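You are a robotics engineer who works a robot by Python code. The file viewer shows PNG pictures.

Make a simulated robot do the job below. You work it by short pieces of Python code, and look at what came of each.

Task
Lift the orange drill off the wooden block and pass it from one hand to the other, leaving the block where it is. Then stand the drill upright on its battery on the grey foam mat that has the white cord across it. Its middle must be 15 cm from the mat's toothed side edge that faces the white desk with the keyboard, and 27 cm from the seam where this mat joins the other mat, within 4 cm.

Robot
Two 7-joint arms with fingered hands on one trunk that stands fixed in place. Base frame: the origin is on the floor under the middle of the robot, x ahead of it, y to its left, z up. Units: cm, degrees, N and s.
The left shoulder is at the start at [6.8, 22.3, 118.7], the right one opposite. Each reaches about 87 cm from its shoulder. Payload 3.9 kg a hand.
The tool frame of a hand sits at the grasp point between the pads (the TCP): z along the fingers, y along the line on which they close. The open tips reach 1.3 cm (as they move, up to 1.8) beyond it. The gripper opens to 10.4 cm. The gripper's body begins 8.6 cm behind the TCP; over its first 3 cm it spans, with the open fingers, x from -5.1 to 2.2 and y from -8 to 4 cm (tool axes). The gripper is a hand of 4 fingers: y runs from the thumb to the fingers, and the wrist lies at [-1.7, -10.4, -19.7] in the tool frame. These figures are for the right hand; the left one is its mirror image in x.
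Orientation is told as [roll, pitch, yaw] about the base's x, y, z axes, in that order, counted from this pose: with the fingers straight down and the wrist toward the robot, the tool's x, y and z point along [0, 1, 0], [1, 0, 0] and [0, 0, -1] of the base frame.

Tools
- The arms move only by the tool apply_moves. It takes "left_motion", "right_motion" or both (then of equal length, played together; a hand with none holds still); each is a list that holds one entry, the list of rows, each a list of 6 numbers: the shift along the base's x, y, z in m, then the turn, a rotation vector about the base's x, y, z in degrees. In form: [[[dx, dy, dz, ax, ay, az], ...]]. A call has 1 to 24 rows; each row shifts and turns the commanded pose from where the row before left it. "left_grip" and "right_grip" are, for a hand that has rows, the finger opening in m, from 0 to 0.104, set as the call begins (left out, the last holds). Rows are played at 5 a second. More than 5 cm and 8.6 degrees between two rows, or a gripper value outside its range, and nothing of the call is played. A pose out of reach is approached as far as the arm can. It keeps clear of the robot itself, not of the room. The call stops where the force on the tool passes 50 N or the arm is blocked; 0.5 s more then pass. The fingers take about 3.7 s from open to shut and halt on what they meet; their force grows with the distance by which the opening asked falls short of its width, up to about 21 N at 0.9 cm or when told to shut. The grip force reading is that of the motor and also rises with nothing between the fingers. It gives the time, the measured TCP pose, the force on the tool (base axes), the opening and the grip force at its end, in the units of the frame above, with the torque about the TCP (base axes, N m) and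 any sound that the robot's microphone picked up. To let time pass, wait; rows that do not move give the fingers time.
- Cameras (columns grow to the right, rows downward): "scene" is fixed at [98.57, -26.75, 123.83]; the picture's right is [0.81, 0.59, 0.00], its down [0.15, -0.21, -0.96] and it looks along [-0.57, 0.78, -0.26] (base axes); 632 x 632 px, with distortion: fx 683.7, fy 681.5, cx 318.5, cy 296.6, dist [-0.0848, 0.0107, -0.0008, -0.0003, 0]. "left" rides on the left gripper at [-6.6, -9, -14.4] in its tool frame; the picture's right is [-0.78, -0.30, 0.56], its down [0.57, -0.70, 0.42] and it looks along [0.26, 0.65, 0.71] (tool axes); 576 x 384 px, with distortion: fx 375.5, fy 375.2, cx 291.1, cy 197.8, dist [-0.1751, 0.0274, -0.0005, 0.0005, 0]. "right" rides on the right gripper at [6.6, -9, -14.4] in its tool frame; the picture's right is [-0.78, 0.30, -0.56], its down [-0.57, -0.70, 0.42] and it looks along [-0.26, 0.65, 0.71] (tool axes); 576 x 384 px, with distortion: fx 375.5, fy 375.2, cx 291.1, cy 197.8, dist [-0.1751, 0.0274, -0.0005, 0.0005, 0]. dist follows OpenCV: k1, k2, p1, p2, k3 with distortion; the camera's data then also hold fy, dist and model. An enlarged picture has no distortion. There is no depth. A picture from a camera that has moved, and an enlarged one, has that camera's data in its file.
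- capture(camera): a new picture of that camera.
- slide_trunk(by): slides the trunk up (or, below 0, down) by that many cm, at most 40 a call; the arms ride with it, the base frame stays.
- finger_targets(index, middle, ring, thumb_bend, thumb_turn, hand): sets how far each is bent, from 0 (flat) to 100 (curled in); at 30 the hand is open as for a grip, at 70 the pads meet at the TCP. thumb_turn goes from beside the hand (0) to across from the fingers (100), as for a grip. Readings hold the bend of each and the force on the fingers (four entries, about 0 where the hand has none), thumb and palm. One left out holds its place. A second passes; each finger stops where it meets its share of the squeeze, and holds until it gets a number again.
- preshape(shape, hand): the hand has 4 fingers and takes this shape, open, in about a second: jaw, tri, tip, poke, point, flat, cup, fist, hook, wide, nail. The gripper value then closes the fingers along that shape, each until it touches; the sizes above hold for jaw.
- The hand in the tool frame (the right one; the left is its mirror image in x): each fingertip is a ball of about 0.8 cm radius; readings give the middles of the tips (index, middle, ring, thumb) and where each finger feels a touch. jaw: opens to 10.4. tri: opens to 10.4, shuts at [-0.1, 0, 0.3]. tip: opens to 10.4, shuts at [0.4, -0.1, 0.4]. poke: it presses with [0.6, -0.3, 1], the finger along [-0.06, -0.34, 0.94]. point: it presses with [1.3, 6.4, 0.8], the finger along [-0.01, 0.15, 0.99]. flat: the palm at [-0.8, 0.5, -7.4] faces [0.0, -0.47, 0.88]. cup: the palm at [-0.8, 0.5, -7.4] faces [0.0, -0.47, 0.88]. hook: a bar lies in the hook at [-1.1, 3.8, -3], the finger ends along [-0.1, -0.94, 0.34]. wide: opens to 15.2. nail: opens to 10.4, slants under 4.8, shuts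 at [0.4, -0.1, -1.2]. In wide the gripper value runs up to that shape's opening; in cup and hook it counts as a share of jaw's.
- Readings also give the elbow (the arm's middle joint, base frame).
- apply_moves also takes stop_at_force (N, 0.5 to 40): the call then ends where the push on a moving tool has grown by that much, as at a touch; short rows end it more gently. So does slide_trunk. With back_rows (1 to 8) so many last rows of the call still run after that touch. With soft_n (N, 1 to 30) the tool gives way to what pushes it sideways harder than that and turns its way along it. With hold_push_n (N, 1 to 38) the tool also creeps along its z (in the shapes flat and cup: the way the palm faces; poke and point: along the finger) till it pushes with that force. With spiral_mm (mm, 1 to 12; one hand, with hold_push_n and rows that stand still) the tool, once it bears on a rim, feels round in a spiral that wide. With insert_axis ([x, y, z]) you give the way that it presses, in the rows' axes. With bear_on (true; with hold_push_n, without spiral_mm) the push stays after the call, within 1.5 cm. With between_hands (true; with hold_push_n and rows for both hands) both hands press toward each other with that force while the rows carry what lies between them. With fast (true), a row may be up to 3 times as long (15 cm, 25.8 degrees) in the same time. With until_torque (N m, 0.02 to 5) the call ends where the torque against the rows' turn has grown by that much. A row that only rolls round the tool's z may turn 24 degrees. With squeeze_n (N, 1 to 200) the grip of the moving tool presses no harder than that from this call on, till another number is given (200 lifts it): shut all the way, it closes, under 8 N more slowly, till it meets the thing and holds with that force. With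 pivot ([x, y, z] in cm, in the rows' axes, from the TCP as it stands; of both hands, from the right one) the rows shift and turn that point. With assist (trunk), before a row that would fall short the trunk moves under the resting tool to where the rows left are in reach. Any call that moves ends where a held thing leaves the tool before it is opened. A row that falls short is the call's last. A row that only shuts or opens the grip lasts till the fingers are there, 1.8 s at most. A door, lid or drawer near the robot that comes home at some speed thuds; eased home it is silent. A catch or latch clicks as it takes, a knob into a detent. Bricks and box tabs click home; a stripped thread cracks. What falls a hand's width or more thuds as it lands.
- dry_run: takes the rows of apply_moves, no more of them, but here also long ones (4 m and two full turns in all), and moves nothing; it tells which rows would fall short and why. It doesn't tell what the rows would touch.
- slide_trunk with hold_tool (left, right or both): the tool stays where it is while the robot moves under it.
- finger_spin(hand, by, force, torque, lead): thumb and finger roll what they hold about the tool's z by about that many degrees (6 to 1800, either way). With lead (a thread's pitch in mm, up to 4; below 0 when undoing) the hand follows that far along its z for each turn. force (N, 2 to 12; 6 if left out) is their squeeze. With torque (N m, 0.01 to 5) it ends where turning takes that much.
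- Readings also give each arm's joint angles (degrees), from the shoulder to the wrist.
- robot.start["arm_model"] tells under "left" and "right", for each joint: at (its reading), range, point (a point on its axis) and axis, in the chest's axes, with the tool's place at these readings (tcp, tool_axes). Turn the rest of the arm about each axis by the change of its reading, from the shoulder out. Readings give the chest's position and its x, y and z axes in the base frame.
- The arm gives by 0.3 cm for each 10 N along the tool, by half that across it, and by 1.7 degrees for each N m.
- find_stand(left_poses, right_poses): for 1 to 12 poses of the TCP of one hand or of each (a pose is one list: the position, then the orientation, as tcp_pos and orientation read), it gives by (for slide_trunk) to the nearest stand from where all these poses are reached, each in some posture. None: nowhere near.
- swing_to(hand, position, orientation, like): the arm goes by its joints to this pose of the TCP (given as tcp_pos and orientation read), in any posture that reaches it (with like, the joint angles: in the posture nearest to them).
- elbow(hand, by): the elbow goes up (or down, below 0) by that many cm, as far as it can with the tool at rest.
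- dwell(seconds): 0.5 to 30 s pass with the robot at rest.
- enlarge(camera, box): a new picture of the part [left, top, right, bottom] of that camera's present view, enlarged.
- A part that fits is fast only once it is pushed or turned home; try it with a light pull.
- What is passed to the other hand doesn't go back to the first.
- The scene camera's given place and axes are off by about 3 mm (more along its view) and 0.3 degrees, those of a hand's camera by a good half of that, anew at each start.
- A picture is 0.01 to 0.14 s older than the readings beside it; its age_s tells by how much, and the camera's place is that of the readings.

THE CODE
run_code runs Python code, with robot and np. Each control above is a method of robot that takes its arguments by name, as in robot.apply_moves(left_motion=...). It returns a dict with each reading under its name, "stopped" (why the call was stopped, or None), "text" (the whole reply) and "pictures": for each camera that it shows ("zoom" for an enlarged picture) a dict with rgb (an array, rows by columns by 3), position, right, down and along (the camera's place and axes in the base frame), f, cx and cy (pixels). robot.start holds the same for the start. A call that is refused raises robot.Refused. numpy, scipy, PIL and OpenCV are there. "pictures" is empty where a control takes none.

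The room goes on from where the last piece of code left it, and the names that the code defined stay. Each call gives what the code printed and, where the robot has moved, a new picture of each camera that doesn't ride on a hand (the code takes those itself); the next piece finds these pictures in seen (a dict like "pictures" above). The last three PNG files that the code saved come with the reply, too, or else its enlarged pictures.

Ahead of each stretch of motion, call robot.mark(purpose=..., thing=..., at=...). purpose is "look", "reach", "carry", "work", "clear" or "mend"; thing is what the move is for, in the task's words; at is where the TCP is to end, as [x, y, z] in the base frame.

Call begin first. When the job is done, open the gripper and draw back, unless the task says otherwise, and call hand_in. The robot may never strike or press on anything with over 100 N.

Request:
begin()

```text
The code runs in /workdir/runs/start0.
t: 0.0
left_tcp_pos: [38.53, 48.92, 125.74]
left_orientation: [-0.1, 0.0, -0.1]
left_force: [0.4, -0.5, 0.0]
left_torque: [0.04, 0.0, -0.01]
left_opening: 10.35
left_grip_force: 0.0
left_shape: jaw
left_bend: [30.0, 30.0, 30.0, 30.0, 98.0]
left_finger forces: [0.0, 0.0, 0.0, 0.0, 0.0, 0.0]
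left_fingertips: [[-1.2, 5.85, 0.26], [1.02, 5.97, 0.44], [3.49, 6.05, -0.02], [0.02, -6.0, 0.01]]
left_joint angles: [-6.4, 81.9, 59.9, 114.1, 92.6, -107.0, 16.8]
left_elbow: [7.08, 51.37, 117.11]
right_tcp_pos: [49.03, 3.71, 119.34]
right_orientation: [0.0, 0.0, 0.0]
right_force: [0.2, 0.4, 0.6]
right_torque: [0.05, 0.0, 0.0]
right_opening: 10.37
right_grip_force: 0.0
right_shape: jaw
right_bend: [30.0, 30.0, 30.0, 30.0, 98.0]
right_finger forces: [0.0, 0.0, 0.0, 0.0, 0.0, 0.1]
right_fingertips: [[1.18, 5.93, 0.29], [-1.08, 5.99, 0.4], [-3.43, 5.95, 0.02], [0.01, -5.98, 0.08]]
right_joint angles: [99.3, 45.6, -55.3, 98.7, -106.4, 100.0, -109.7]
right_elbow: [35.13, -31.01, 130.01]
trunk travel left (down, up): [-63.9, 30.1]
chest position: [0.03, -0.03, 118.61]
chest axes: [[1.0, 0.0, -0.0002], [0.0, 1.0, -0.0002], [0.0002, 0.0002, 1.0]]
at 0 s; pictures: scene
```

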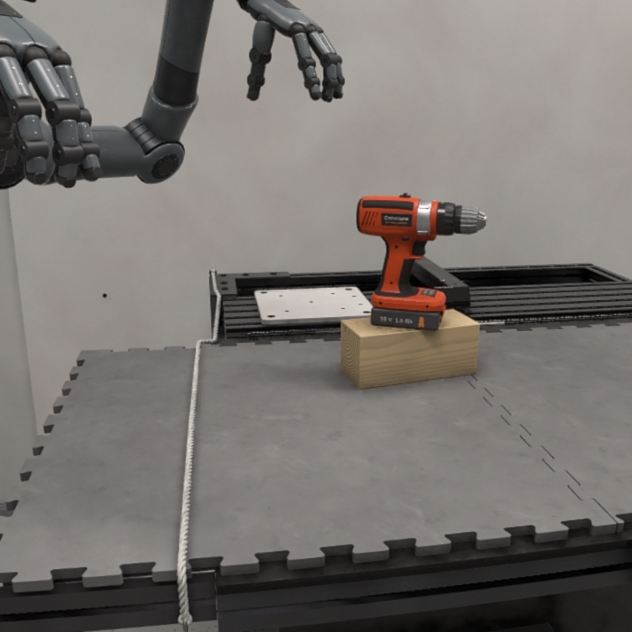

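```python
from PIL import Image
import json
print(robot.start.keys())
print(json.dumps(robot.start['arm_model'],default=str))
P={}
for c in ['scene','left','right']:
    r=robot.capture(camera=c)
    p=r['pictures'][c]
    P[c]=p
    print(c,{k:v for k,v in p.items() if k!='rgb'})
    Image.fromarray(p['rgb']).resize((p['rgb'].shape[1]*2,p['rgb'].shape[0]*2),Image.LANCZOS).save(f'{c}0.png')
```

```text
dict_keys(['stopped', 'text', 't', 'left_tcp_pos', 'left_orientation', 'left_force', 'left_torque', 'left_opening', 'left_grip_force', 'left_shape', 'left_bend', 'left_finger forces', 'left_fingertips', 'left_joint angles', 'left_elbow', 'right_tcp_pos', 'right_orientation', 'right_force', 'right_torque', 'right_opening', 'right_grip_force', 'right_shape', 'right_bend', 'right_finger forces', 'right_fingertips', 'right_joint angles', 'right_elbow', 'trunk travel left (down, up)', 'chest position', 'chest axes', 'pictures', 'arm_model'])
{"left": {"at": [-6.41, 81.93, 59.85, 114.1, 92.55, -107.02, 16.82], "range": [[-66.0, 170.0], [-23.0, 147.0], [-147.0, 147.0], [2.0, 144.0], [-164.0, 164.0], [-115.0, 115.0], [-172.0, 172.0]], "point": [[6.98, 15.33, 0.01], [6.75, 22.28, 0.02], [6.34, 30.86, -1.17], [7.12, 51.31, -1.58], [13.76, 51.14, 7.58], [28.04, 50.62, 26.83], [31.35, 50.61, 22.44]], "axis": [[0.0, -0.9553, -0.2957], [0.9938, 0.033, -0.1065], [0.0476, -0.9893, 0.1376], [0.8087, -0.0427, -0.5867], [-0.5546, 0.277, -0.7846], [-0.2318, -0.9571, -0.174], [-0.6019, 0.0006, 0.7986]], "slides": [false, false, false, false, false, false, false], "tcp": [38.48, 48.93, 7.18], "tool_axes": [[0.0007, 1.0, -0.0002], [1.0, -0.0007, 0.0001], [0.0001, -0.0002, -1.0]]}, "right": {"at": [99.31, 45.64, -55.28, 98.65, -106.39, 99.96, -109.68], "range": [[-66.0, 170.0], [-23.0, 147.0], [-147.0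, 147.0], [2.0, 144.0], [-164.0, 164.0], [-115.0, 115.0], [-172.0, 172.0]], "point": [[6.98, -15.37, 0.01], [9.01, -21.62, 2.28], [16.54, -25.2, 4.69], [34.97, -30.96, 11.43], [39.41, -21.67, 16.11], [38.49, 1.9, 20.46], [41.8, 1.9, 16.06]], "axis": [[0.0, -0.9554, 0.2954], [0.1619, -0.2915, -0.9428], [0.8676, -0.4131, 0.2767], [-0.4009, -0.2519, 0.8808], [0.1603, 0.9274, 0.3381], [-0.7523, 0.3366, -0.5664], [0.6017, 0.0007, -0.7987]], "slides": [false, false, false, false, false, false, false], "tcp": [48.93, 3.59, 0.8], "tool_axes": [[-0.0006, 1.0, 0.0004], [1.0, 0.0006, -0.0002], [-0.0002, 0.0004, -1.0]]}}
scene {'position': array([ 98.57, -26.75, 123.83]), 'right': array([0.8092, 0.5875, 0.    ]), 'down': array([ 0.1549, -0.2133, -0.9646]), 'along': array([-0.5667,  0.7806, -0.2636]), 'f': 683.7, 'cx': 318.5, 'cy': 296.6, 'fy': 681.5, 'dist': array([-0.0848,  0.0107, -0.0008, -0.0003,  0.    ]), 'model': 'radial', 'age_s': 0.031}
left {'position': array([ 29.6 ,  42.46, 140.12]), 'right': array([-0.2967, -0.7756, -0.5571]), 'down': array([-0.7009,  0.5731, -0.4246]), 'along': array([ 0.6485,  0.2645, -0.7137]), 'f': 375.5, 'cx': 291.1, 'cy': 197.8, 'fy': 375.2, 'dist': array([-0.1751,  0.0274, -0.0005,  0.0005,  0.    ]), 'model': 'radial', 'age_s': 0.019}
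right {'position': array([ 39.89,  10.1 , 133.74]), 'right': array([ 0.2968, -0.7759,  0.5567]), 'down': array([-0.7003, -0.5732, -0.4255]), 'along': array([ 0.6492, -0.2635, -0.7135]), 'f': 375.5, 'cx': 291.1, 'cy': 197.8, 'fy': 375.2, 'dist': array([-0.1751,  0.0274, -0.0005,  0.0005,  0.    ]), 'model': 'radial', 'age_s': 0.029}
at 0 s; pictures: scene0.png, left0.png, right0.png
```

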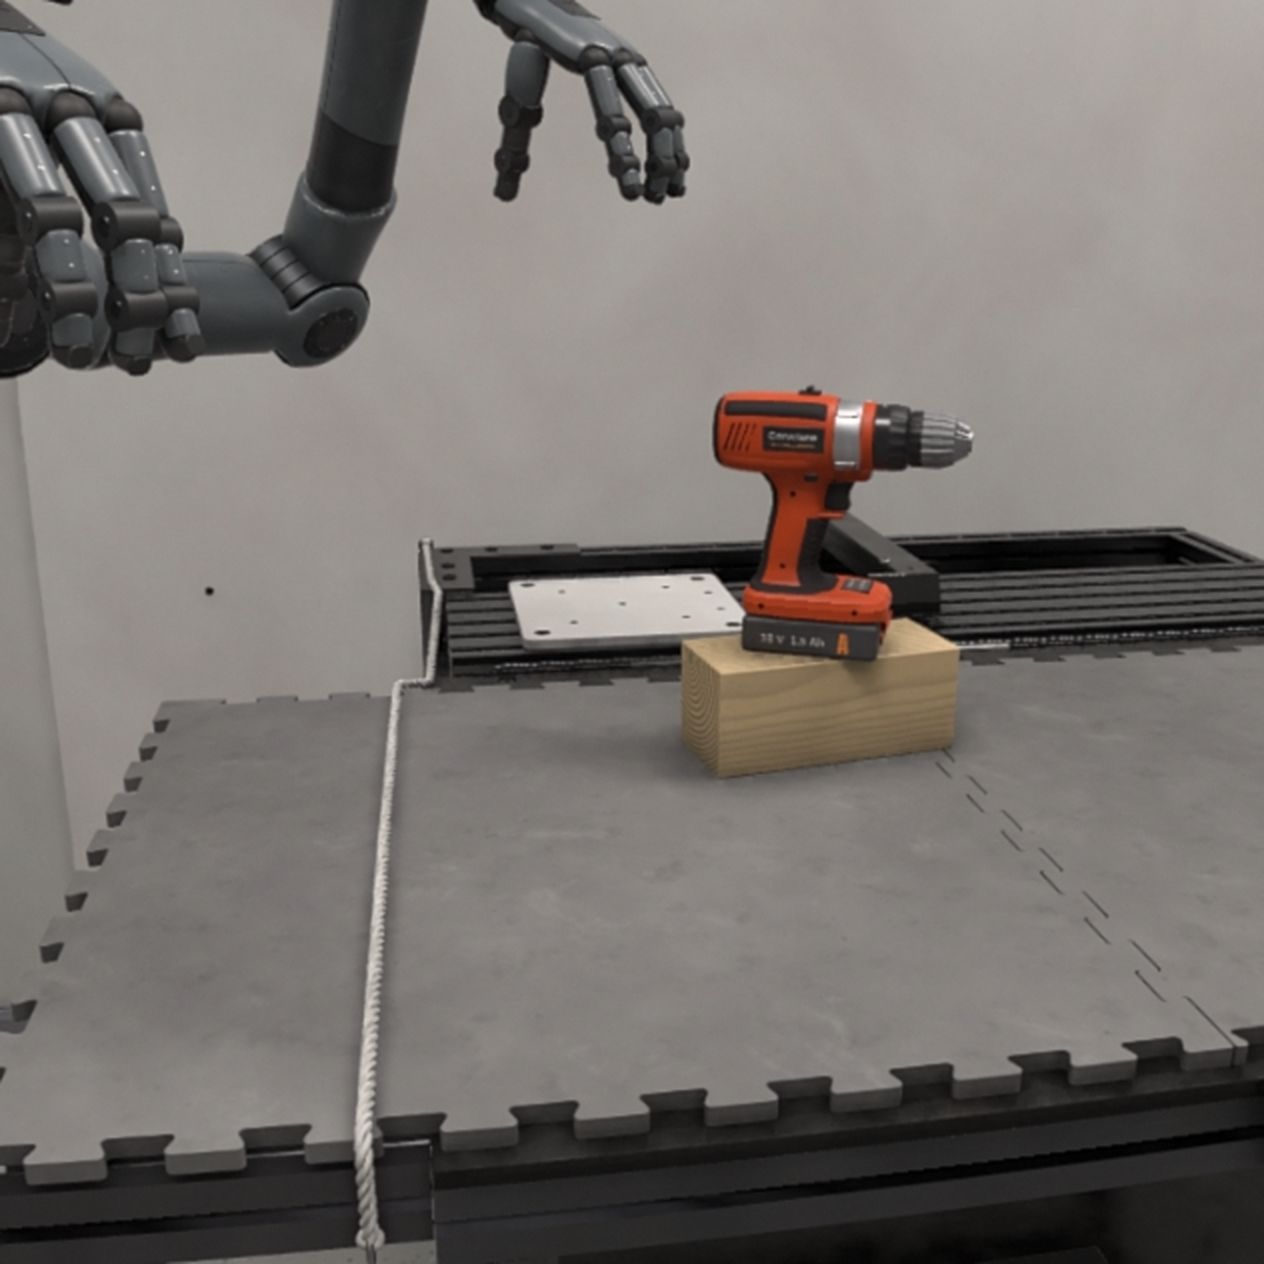

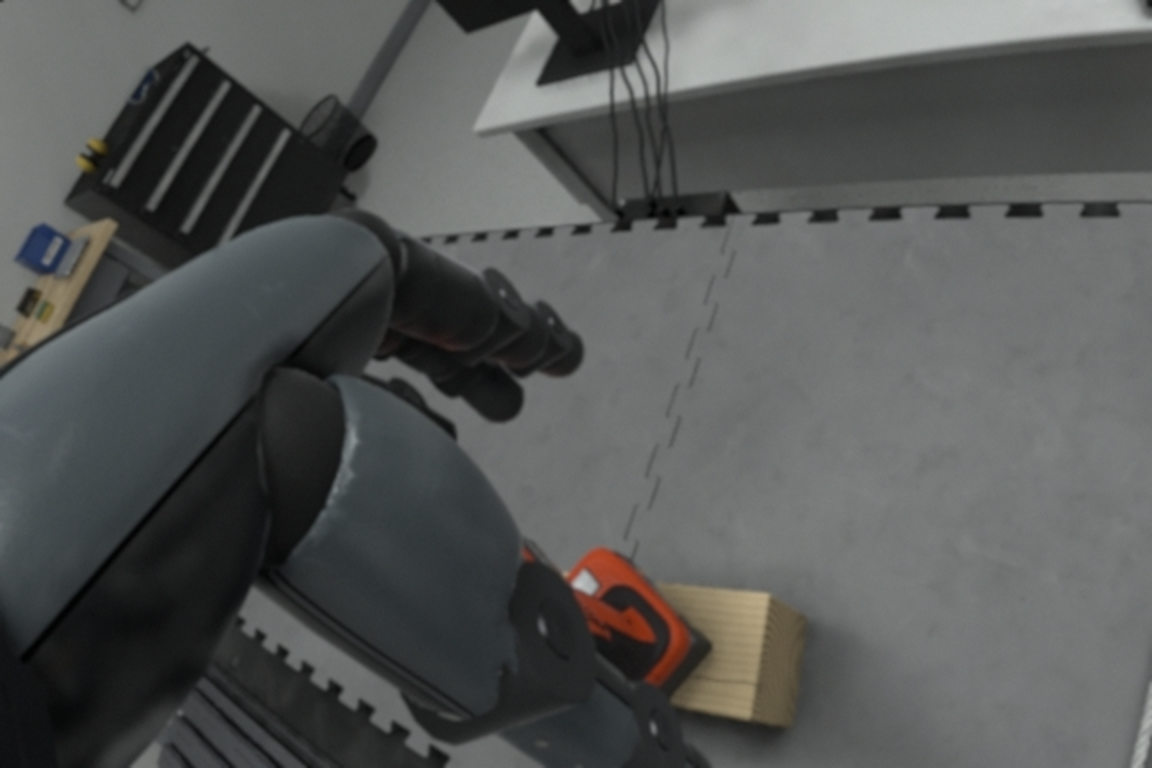

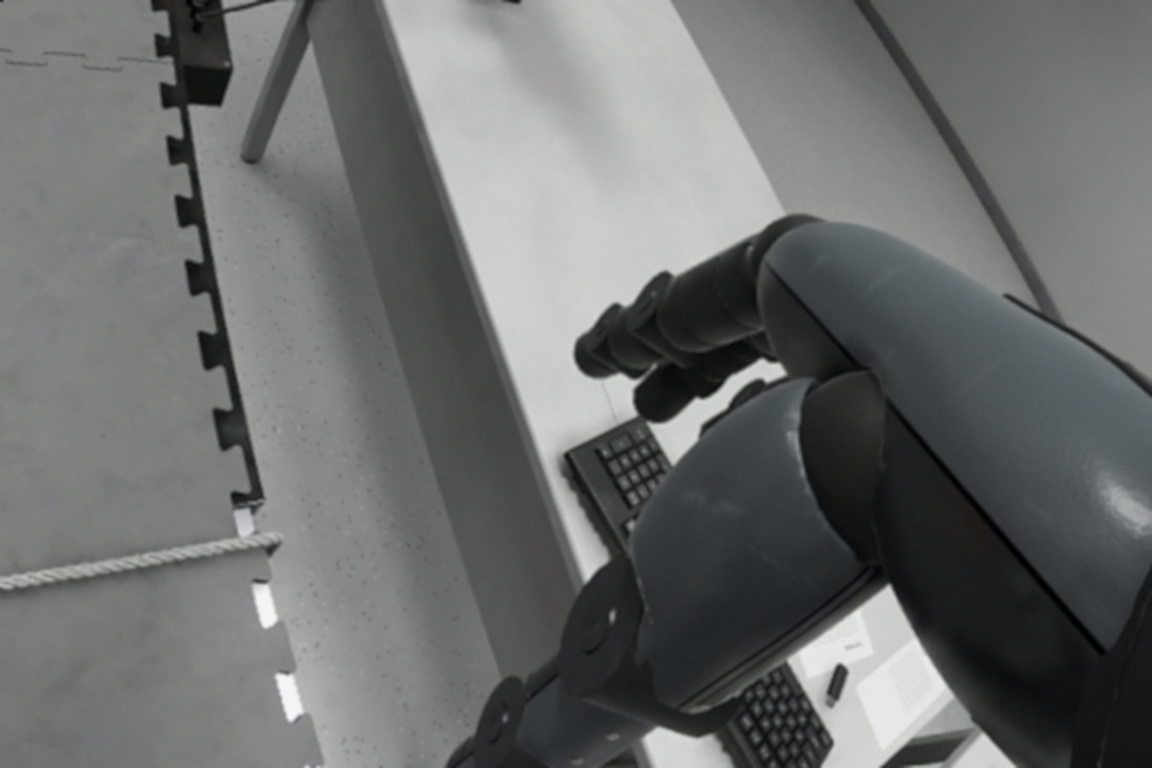

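```python
import cv2
from scipy.spatial.transform import Rotation as Rot
from scipy.optimize import least_squares
def ray(p,u,v):
    K=np.array([[p['f'],0,p['cx']],[0,p.get('fy',p['f']),p['cy']],[0,0,1.]])
    d=np.array(p.get('dist',np.zeros(5)),float)
    n=cv2.undistortPointsIter(np.array([[[u,v]]],float),K,d,None,None,(cv2.TERM_CRITERIA_COUNT|cv2.TERM_CRITERIA_EPS,100,1e-9))[0,0]
    r=n[0]*np.array(p['right'])+n[1]*np.array(p['down'])+np.array(p['along'])
    return np.array(p['position'],float),r/np.linalg.norm(r)
def proj(p,X):
    X=np.atleast_2d(np.array(X,float))-np.array(p['position'])
    C=np.stack([X@p['right'],X@p['down'],X@p['along']],1)
    K=np.array([[p['f'],0,p['cx']],[0,p.get('fy',p['f']),p['cy']],[0,0,1.]])
    d=np.array(p.get('dist',np.zeros(5)),float)
    return cv2.projectPoints(C,np.zeros(3),np.zeros(3),K,d)[0][:,0]
def onz(p,u,v,z):
    o,r=ray(p,u,v); return o+r*(z-o[2])/r[2]
def tri(*obs):
    A=np.zeros((3,3));b=np.zeros(3);R=[]
    for p,u,v in obs:
        o,r=ray(p,u,v);M=np.eye(3)-np.outer(r,r);A+=M;b+=M@o;R.append((o,M))
    X=np.linalg.solve(A,b)
    return X,[round(float(np.linalg.norm(M@(X-o))),2) for o,M in R]
Z={}
def zoom(name,cam,box):
    r=robot.enlarge(camera=cam,box=box); p=r['pictures']['zoom']; Z[name]=p
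    Image.fromarray(p['rgb']).save(name+'.png'); print(name,p['rgb'].shape,{k:v for k,v in p.items() if k!='rgb'})
    return p
zoom('zd','scene',[320,180,500,400])
zoom('zl','left',[240,240,420,384])
zoom('zr','right',[0,0,160,160])
```

```text
zd (632, 632, 3) {'position': array([ 98.57, -26.75, 123.83]), 'right': array([0.8092, 0.5875, 0.    ]), 'down': array([ 0.1549, -0.2133, -0.9646]), 'along': array([-0.5667,  0.7806, -0.2636]), 'f': 1941.6, 'cx': 53.8, 'cy': 334.7, 'age_s': 0.031}
zl (384, 576, 3) {'position': array([ 29.6 ,  42.46, 140.12]), 'right': array([-0.2967, -0.7756, -0.5571]), 'down': array([-0.7009,  0.5731, -0.4246]), 'along': array([ 0.6485,  0.2645, -0.7137]), 'f': 913.5, 'cx': 184.9, 'cy': -103.3, 'age_s': 0.019}
zr (384, 576, 3) {'position': array([ 39.89,  10.1 , 133.74]), 'right': array([ 0.2968, -0.7759,  0.5567]), 'down': array([-0.7003, -0.5732, -0.4255]), 'along': array([ 0.6492, -0.2635, -0.7135]), 'f': 710.4, 'cx': 686.0, 'cy': 457.3, 'age_s': 0.029}
at 0 s; pictures: zd.png, zl.png, zr.png
```

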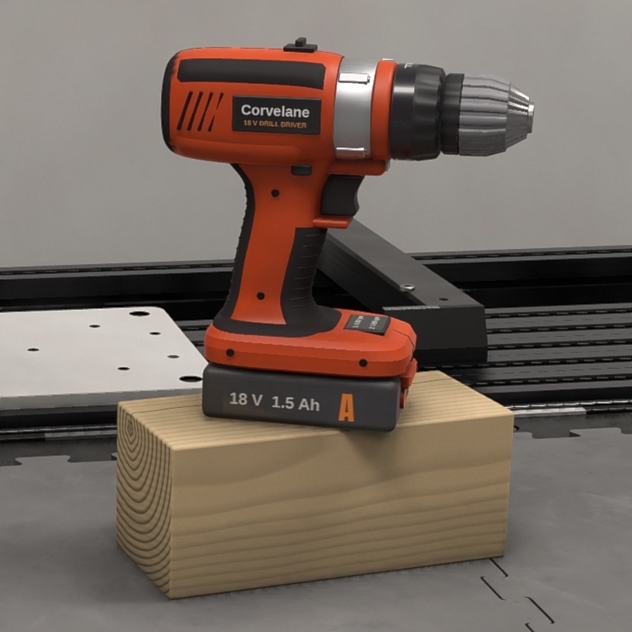

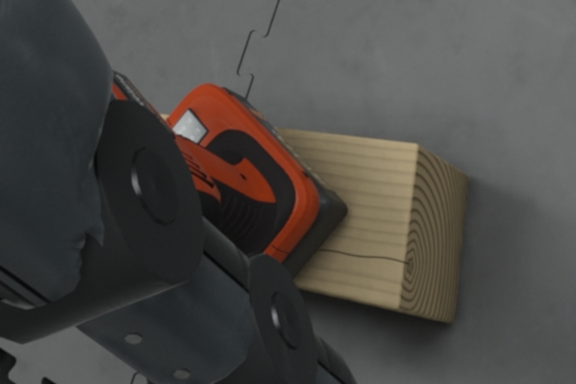

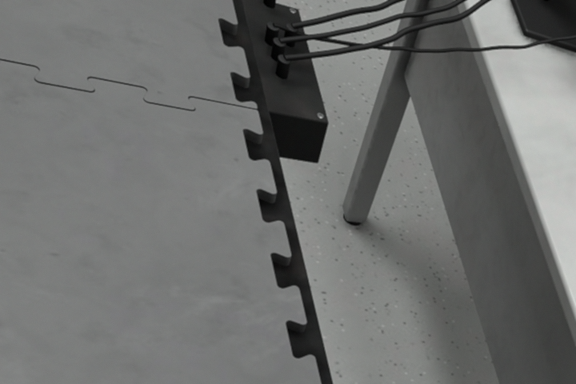

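```python
zd,zl,zr=Z['zd'],Z['zl'],Z['zr']
print('top near',tri((zd,171,450),(zl,417,144)))
print('top far',tri((zd,117,402),(zl,400,307)))
print('bot near',tri((zd,170,599),(zl,469,178)))
print('bot far',tri((zd,117,542),(zl,453,323)))
print('seam end',tri((P['scene'],1233/2-.25,1043/2-.25),(zr,259,109)))
print('batt corner',tri((zd,204,416),(zl,347,210)))
def topdown(p,z,x0,x1,y0,y1,s=10):
    # image: up = +x, left=+y
    xs=np.arange(x1,x0,-1/s); ys=np.arange(y1,y0,-1/s)
    X,Y=np.meshgrid(xs,ys,indexing='ij')
    pts=np.stack([X.ravel(),Y.ravel(),np.full(X.size,z)],1)
    rel=pts-p['position']; dep=rel@p['along']
    nn=np.hypot(rel@p['right'],rel@p['down'])/np.maximum(dep,1e-6)
    uv=proj(p,pts).astype(np.float32); uv[(dep<=0)|(nn>1.3)]=-10
    im=cv2.remap(p['rgb'],uv[:,0].reshape(X.shape),uv[:,1].reshape(X.shape),cv2.INTER_CUBIC)
    im=im.copy()
    for x in range(int(np.ceil(x0/10))*10,int(x1)+1,10):
        v=int((x1-x)*s); cv2.line(im,(0,v),(12,v),(255,255,0),1); cv2.putText(im,str(x),(14,v+4),0,0.45,(255,255,0),1)
        for y in range(int(np.ceil(y0/10))*10,int(y1)+1,10):
            cv2.drawMarker(im,(int((y1-y)*s),v),(0,255,255),cv2.MARKER_CROSS,7,1)
    for y in range(int(np.ceil(y0/10))*10,int(y1)+1,10):
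        u=int((y1-y)*s); cv2.putText(im,str(y),(u-8,14),0,0.45,(255,255,0),1)
    return im
```

```text
top near (array([48.28656892, 53.24177255, 92.10069418]), [0.34, 0.34])
top far (array([41.61895513, 57.98331222, 92.20784699]), [0.24, 0.24])
bot near (array([48.23138531, 53.34095225, 83.79631983]), [0.25, 0.25])
bot far (array([41.63098536, 58.16117284, 83.93833501]), [0.27, 0.27])
seam end (array([88.27071259, 38.86515886, 83.89791448]), [0.04, 0.04])
batt corner (array([47.05661719, 58.35460205, 92.37076911]), [0.3, 0.3])
at 0 s; pictures: none, as the robot has not moved
```

```python
for c in ['scene','left','right']:
    Image.fromarray(topdown(P[c],83.9,0,110,-25,95,8)).save(f'td_{c}.png')
```

```text
at 0 s; pictures: td_scene.png, td_left.png, td_right.png
```

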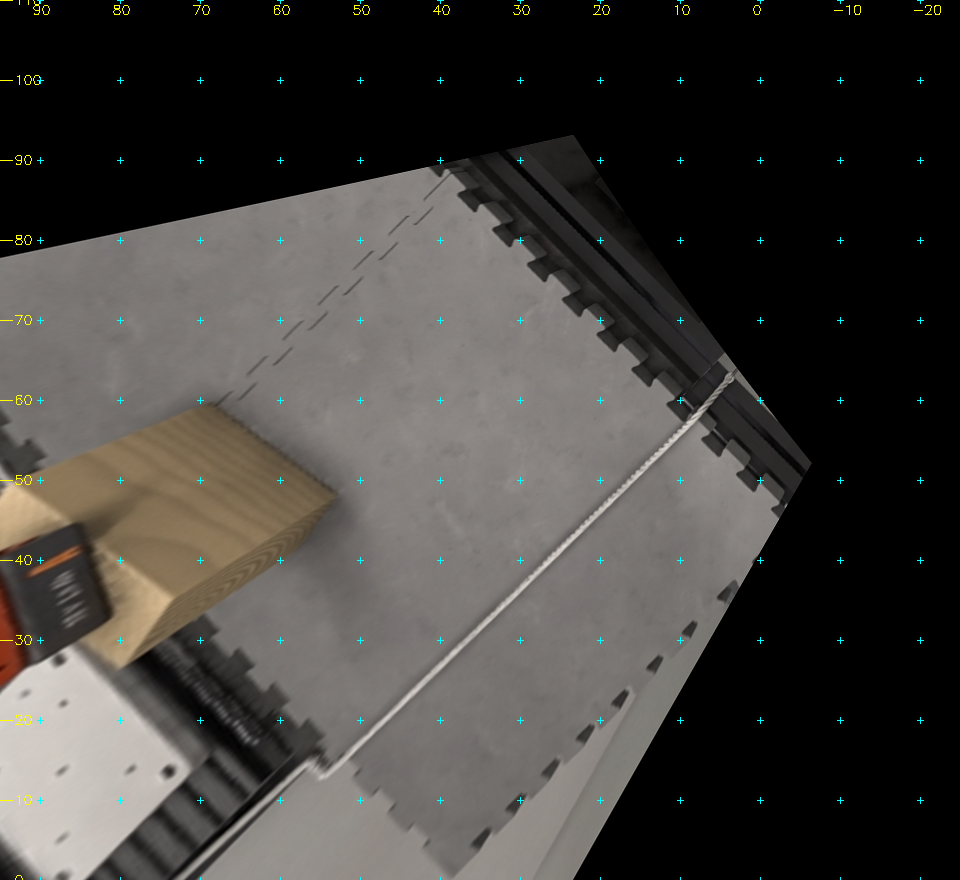

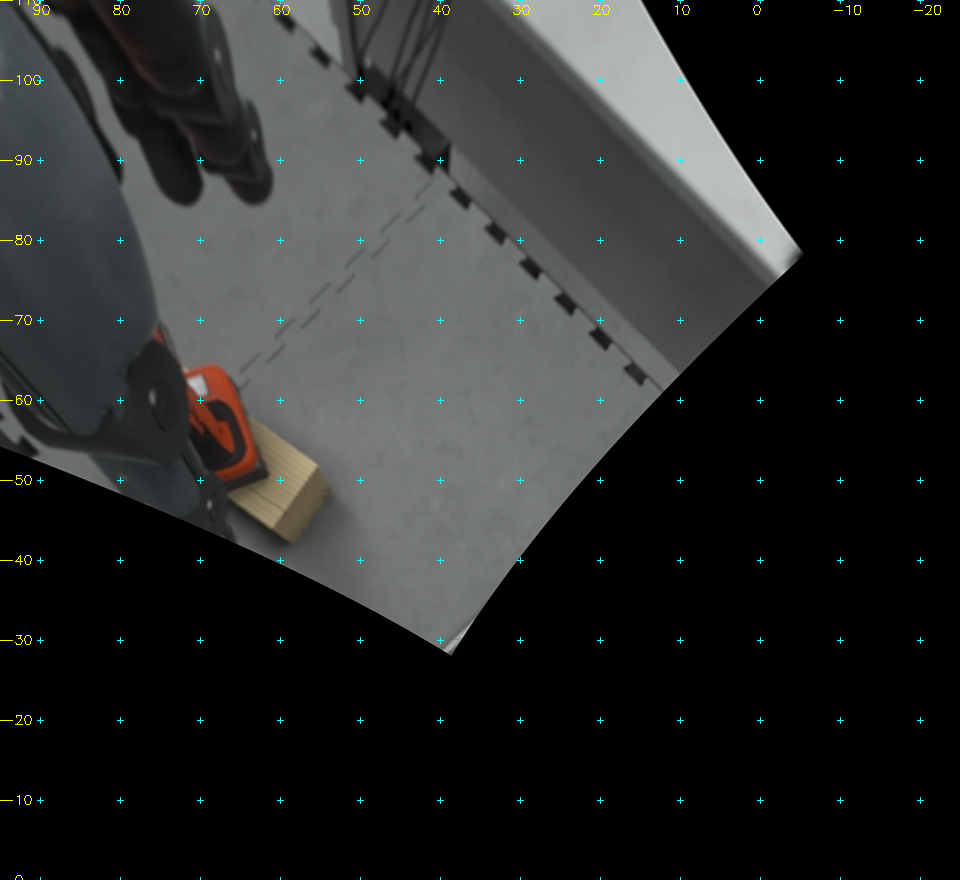

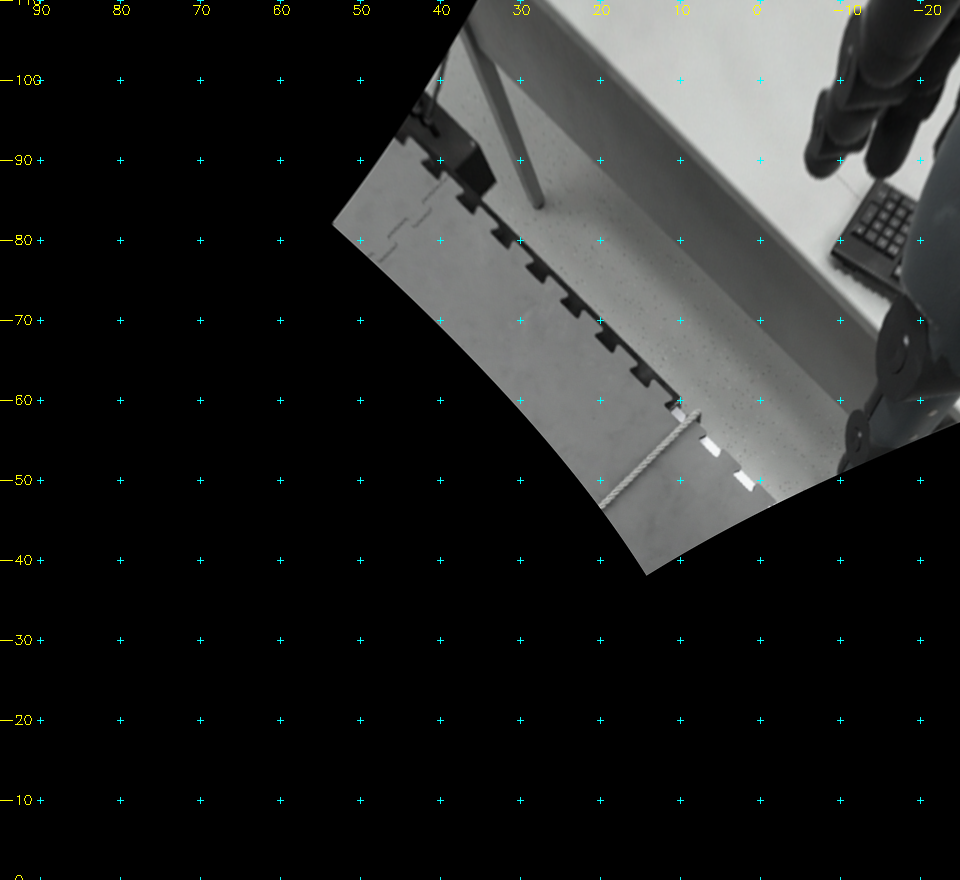

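```python
print(onz(zd,204,416,92.2),onz(zd,393,431,92.2),onz(zd,514,411,92.2),onz(zd,438,371,92.2))
zoom('zd1','scene',[350,180,500,270])
zoom('zd2','scene',[355,230,465,340])
zoom('zl2','left',[255,265,365,360])
```

```text
[46.79347455 58.27047565 92.2       ] [56.15370543 61.87683655 92.2       ] [59.8788369  68.86895645 92.2       ] [53.23304103 73.52669763 92.2       ]
zd1 (632, 632, 3) {'position': array([ 98.57, -26.75, 123.83]), 'right': array([0.8092, 0.5875, 0.    ]), 'down': array([ 0.1549, -0.2133, -0.9646]), 'along': array([-0.5667,  0.7806, -0.2636]), 'f': 2850.6, 'cx': -131.4, 'cy': 617.2, 'age_s': 0.031}
zd2 (632, 632, 3) {'position': array([ 98.57, -26.75, 123.83]), 'right': array([0.8092, 0.5875, 0.    ]), 'down': array([ 0.1549, -0.2133, -0.9646]), 'along': array([-0.5667,  0.7806, -0.2636]), 'f': 3895.6, 'cx': -207.4, 'cy': 382.5, 'age_s': 0.031}
zl2 (384, 576, 3) {'position': array([ 29.6 ,  42.46, 140.12]), 'right': array([-0.2967, -0.7756, -0.5571]), 'down': array([-0.7009,  0.5731, -0.4246]), 'along': array([ 0.6485,  0.2645, -0.7137]), 'f': 1417.3, 'cx': 213.2, 'cy': -255.6, 'age_s': 0.019}
at 0 s; pictures: zd1.png, zd2.png, zl2.png
```

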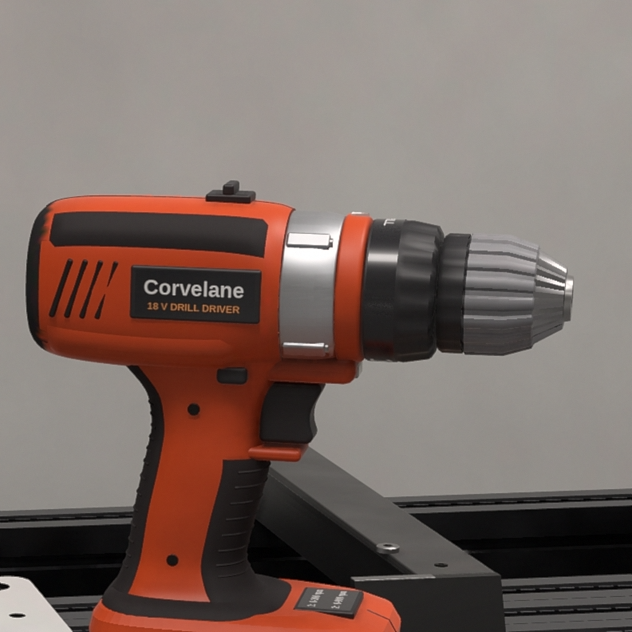

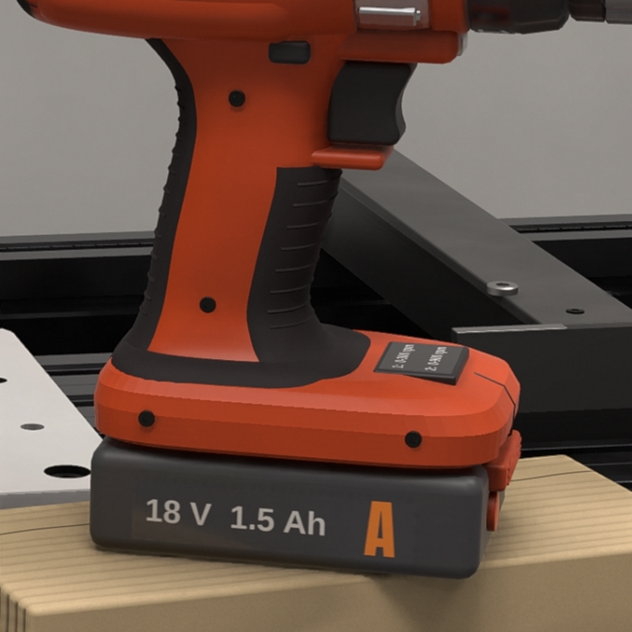

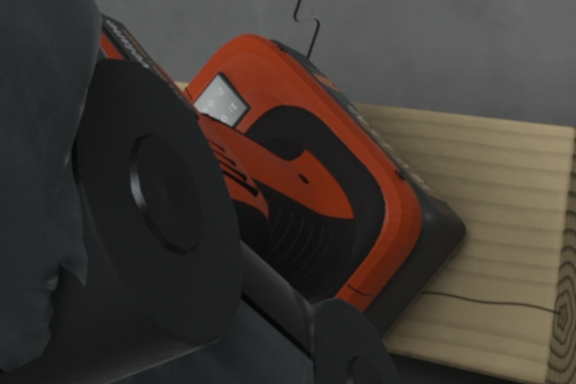

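```python
zd1,zd2,zl2=Z['zd1'],Z['zd2'],Z['zl2']
print('handle screw',tri((zd2,208,304),(zl2,304,179)))
print('base screw rear',tri((zd2,147,418),(zl2,400,176)))
print('label front right',tri((zd2,456,383),(zl2,220,72)))
print('label rear right',tri((zd2,375,372),(zl2,250,108)))
print('A',tri((zd2,381,530),(zl2,322,80)))
print('18',tri((zd2,150,510),(zl2,428,189)))
print('Corv C',tri((zd1,146,287),(zl2,140,55)))
for z in (92.3,96.5,97.3):
    pass
im=topdown(zl2,96.5,38,68,50,80,25); Image.fromarray(im).save('a.png')
im=topdown(zd2,92.2,38,68,50,80,25); Image.fromarray(im).save('b.png')
im=topdown(zd2,97.7,38,68,50,80,25); Image.fromarray(im).save('c.png')
```

```text
handle screw (array([48.89648065, 60.65573016, 98.79005092]), [0.2, 0.2])
base screw rear (array([48.43143178, 58.48065202, 96.08024847]), [0.22, 0.22])
label front right (array([55.01237902, 63.06635986, 97.09337337]), [0.21, 0.21])
label rear right (array([53.01731795, 62.3499171 , 97.22624872]), [0.21, 0.21])
A (array([54.28981405, 60.74107832, 93.56492384]), [0.3, 0.3])
18 (array([48.55691708, 58.60568099, 93.55897782]), [0.26, 0.26])
Corv C (array([ 49.01957278,  58.86190493, 109.31492766]), [0.76, 0.76])
at 0 s; pictures: a.png, b.png, c.png
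```

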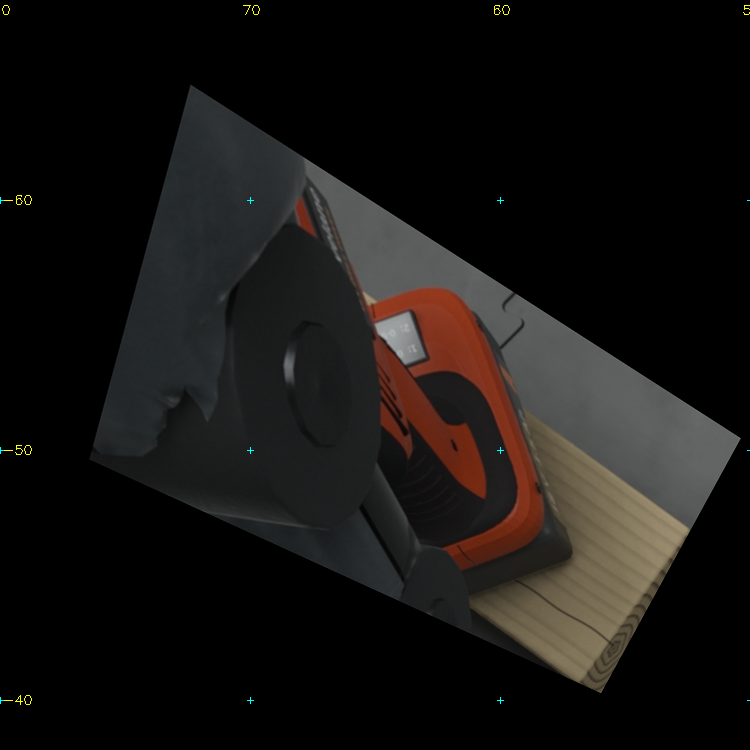

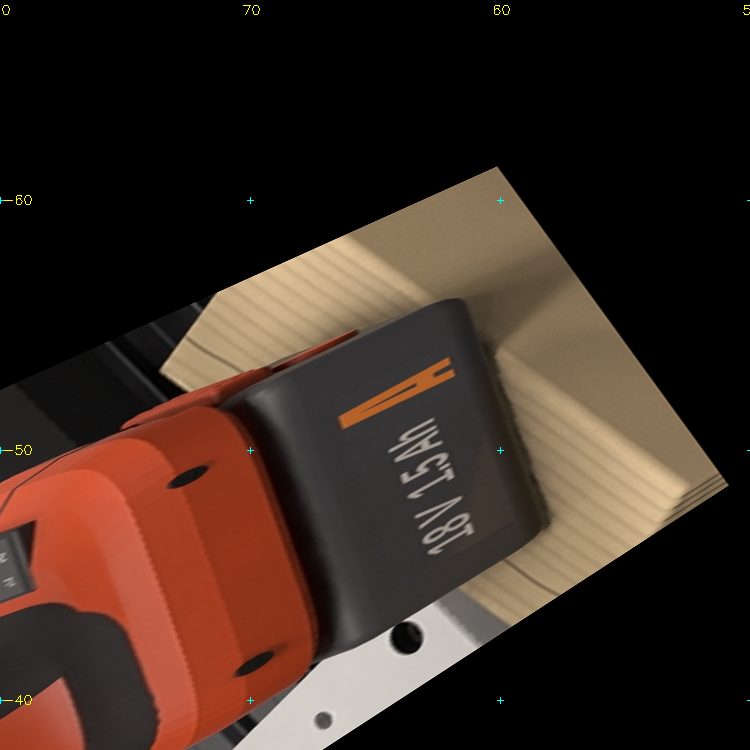

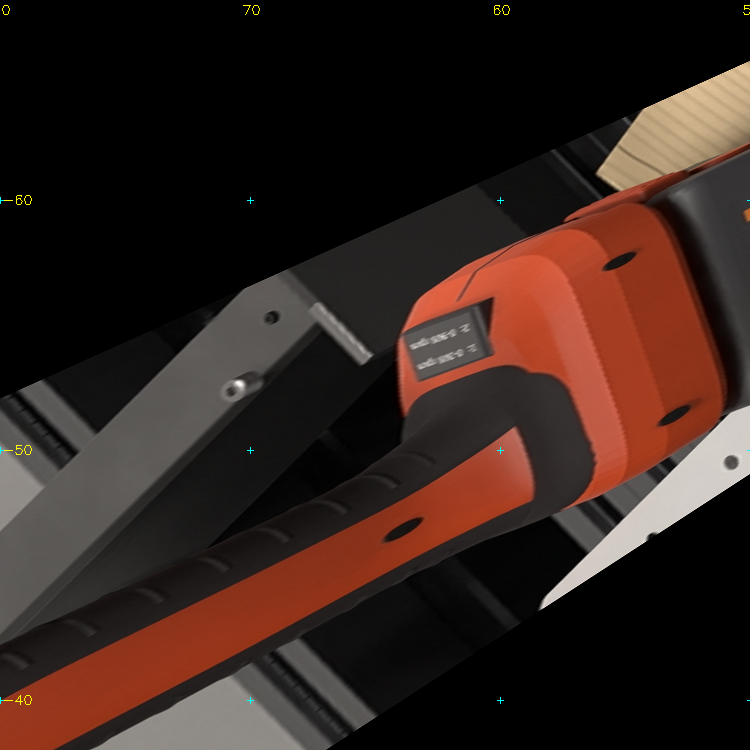

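```python
psi=np.radians(20.5)
du=np.array([np.cos(psi),np.sin(psi),0]); dn=np.array([-np.sin(psi),np.cos(psi),0]); ez=np.array([0,0,1.])
side_mid=(onz(zd,204,416,92.2)+onz(zd,393,431,92.2))/2
D0=side_mid+dn*(41.6-side_mid@dn); print(D0)
def sideview(p,O,du,dn,off,u0=-10,u1=16,h0=-2,h1=24,s=35):
    us=np.arange(u0,u1,1/s); hs=np.arange(h1,h0,-1/s)
    H,U=np.meshgrid(hs,us,indexing='ij')
    pts=O+U.reshape(-1,1)*du+H.reshape(-1,1)*ez+off*dn
    uv=proj(p,pts).astype(np.float32)
    im=cv2.remap(p['rgb'],uv[:,0].reshape(H.shape),uv[:,1].reshape(H.shape),cv2.INTER_CUBIC).copy()
    for h in range(h0,h1+1,2):
        v=int((h1-h)*s); cv2.putText(im,str(h),(2,v+4),0,0.45,(255,255,0),1)
        for u in range(u0,u1+1,2):
            cv2.drawMarker(im,(int((u-u0)*s),v),(0,255,255),cv2.MARKER_CROSS,5,1)
    for u in range(u0,u1+1,2): cv2.putText(im,str(u),(int((u-u0)*s)-6,14),0,0.45,(255,255,0),1)
    return im
Image.fromarray(sideview(zd,D0,du,dn,0)).save('a.png')
Image.fromarray(sideview(zd,D0,du,dn,-2.7)).save('b.png')
zoom('zh','scene',[220,0,370,120])
```

```text
[50.29790592 63.21816597 92.2       ]
zh (632, 632, 3) {'position': array([ 98.57, -26.75, 123.83]), 'right': array([0.8092, 0.5875, 0.    ]), 'down': array([ 0.1549, -0.2133, -0.9646]), 'along': array([-0.5667,  0.7806, -0.2636]), 'f': 2833.9, 'cx': 414.9, 'cy': 1312.1, 'age_s': 0.031}
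at 0 s; pictures: a.png, b.png, zh.png
```

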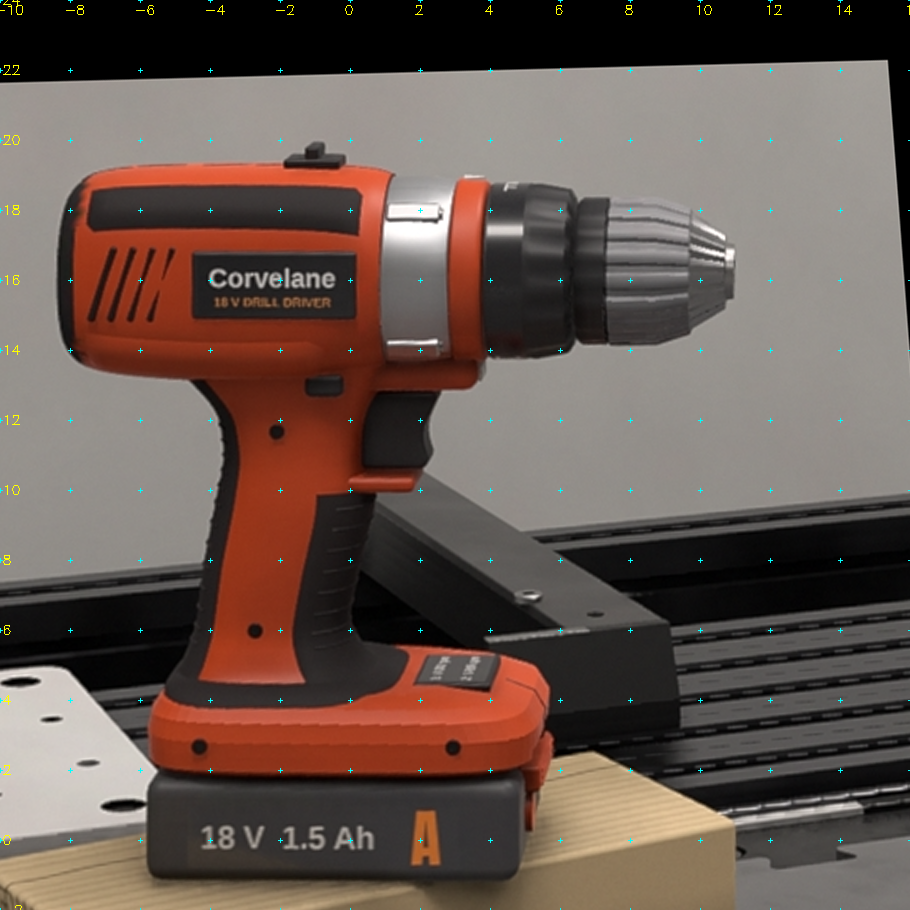

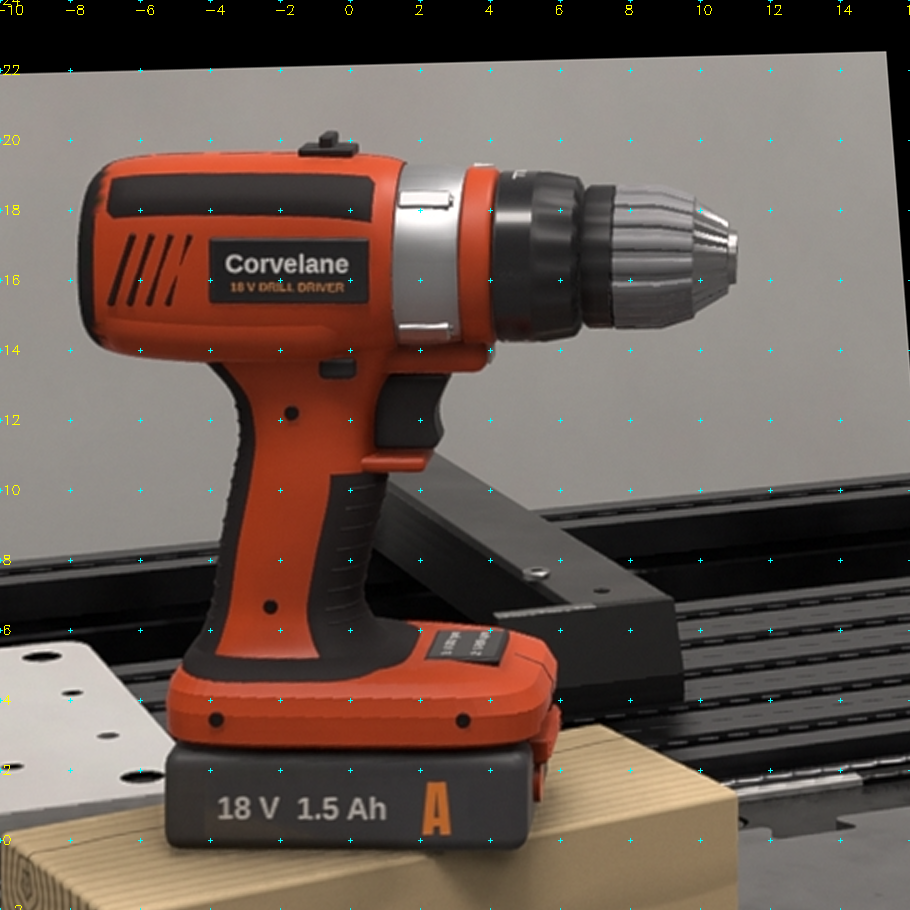

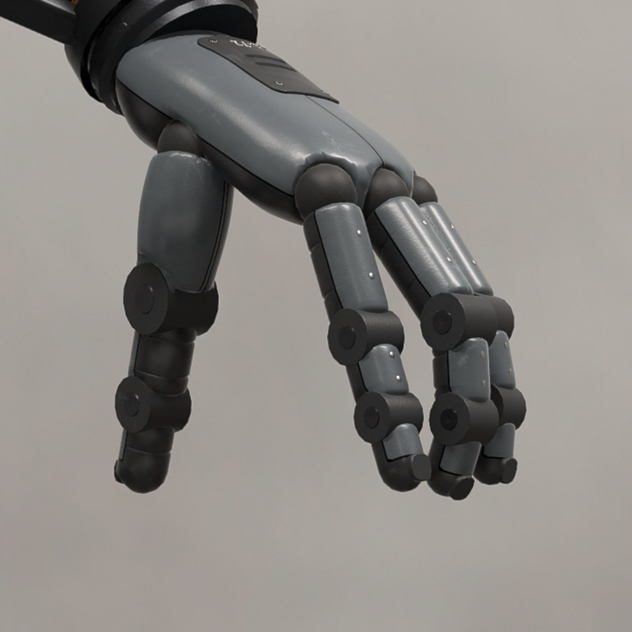

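```python
np.set_printoptions(precision=2,suppress=True)
from scipy.spatial.transform import Slerp
from scipy.interpolate import CubicSpline
R0=np.array([[0,1,0],[1,0,0],[0,0,-1.]]).T
def ori2R(o): return Rot.from_euler('xyz',o,degrees=True).as_matrix()@R0
def R2ori(R): return Rot.from_matrix(R@R0.T).as_euler('xyz',degrees=True)
def axes(th):
    t=np.radians(th); return np.array([np.cos(t),np.sin(t),0]),np.array([-np.sin(t),np.cos(t),0])
def RL(th,pitch=10):
    u,n=axes(th); a=np.radians(pitch); z=u*np.cos(a)-ez*np.sin(a); return np.stack([np.cross(n,z),n,z],1)
def RR(th,tilt=10):
    u,n=axes(th); a=np.radians(tilt); z=-ez*np.cos(a)+n*np.sin(a); y=n*np.cos(a)+ez*np.sin(a); return np.stack([np.cross(y,z),y,z],1)
S=dict(robot.start)
def pose(h): return np.array(S[h+'_tcp_pos'],float),ori2R(S[h+'_orientation'])
def rows_from(ps,Rs):
    return [list(map(float,np.r_[(ps[i+1]-ps[i])/100,Rot.from_matrix(Rs[i+1]@Rs[i].T).as_rotvec(degrees=True)])) for i in range(len(ps)-1)]
def prof(n,r=0.25):
    t=(np.arange(n)+.5)/n; v=np.minimum(1,np.minimum(t,1-t)/r); return np.r_[0,np.cumsum(v)/v.sum()]
def bez(C,s):
    from math import comb
    C=np.array(C,float);k=len(C)-1
    return sum(comb(k,i)*((1-s)**(k-i)*s**i)[:,None]*C[i] for i in range(k+1))
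def path(C,Ra,Rb,n,r=0.25,rs=(0,1)):
    s=prof(n,r); ps=bez(C,s); sr=np.clip((s-rs[0])/(rs[1]-rs[0]),0,1)
    Rs=Slerp([0,1],Rot.from_matrix([Ra,Rb]))(sr).as_matrix(); return ps,Rs
def show(r,hs=('left','right')):
    global S
    S.update({k:v for k,v in r.items() if k!='pictures'})
    print('t',r.get('t'),'stopped',r.get('stopped'))
    for k,v in r.items():
        if any(k.startswith(h) for h in hs) or (k not in('text','pictures','t','stopped','chest axes') and not k.startswith(('left','right'))): print(' ',k,v)
G=D0-1.85*du+10.4*ez; RG=RL(20.5)
pre=G-10*du+0.5*ez
p,R=pose('left')
ps,Rs=path([p,[36,56,116],pre-2*du+3*ez,pre],R,RG,22,0.2)
rw=rows_from(ps,Rs); print(G,pre,R2ori(RG),np.abs(np.linalg.norm(np.array(rw)[:,3:],axis=1)).max())
r=robot.dry_run(left_motion=[rw]); print(r)
T=np.array([57.6,30.4,83.9])
for th in(-44,-30):
  for tilt in (0,5,10,15):
    print(th,tilt,robot.find_stand(right_poses=[list(T+16*ez)+list(R2ori(RR(th,tilt))),list(T+np.array([-3,-3,27]))+list(R2ori(RR(th,tilt)))])['text'])
```

```text
[ 48.57  62.57 102.6 ] [ 39.2   59.07 103.1 ] [-80.    0.  110.5] 7.271883102261497
{'stopped': None, 'text': 'every row is in reach\nleft fingertips at the last pose, as now bent (base frame): [[37.6, 64.8, 104.3], [37.3, 64.8, 102.0], [36.5, 64.5, 99.7], [41.4, 53.5, 103.1]]', 'every row is in reach': '', 'left fingertips at the last pose, as now bent (base frame)': [[37.6, 64.8, 104.3], [37.3, 64.8, 102.0], [36.5, 64.5, 99.7], [41.4, 53.5, 103.1]], 'pictures': {}}
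-44 0 by: 0.0
-44 5 by: 0.0
-44 10 by: 0.0
-44 15 by: 0.0
-30 0 by: None
-30 5 by: 0.0
-30 10 by: 0.0
-30 15 by: 0.0
at 0 s; pictures: scene
```

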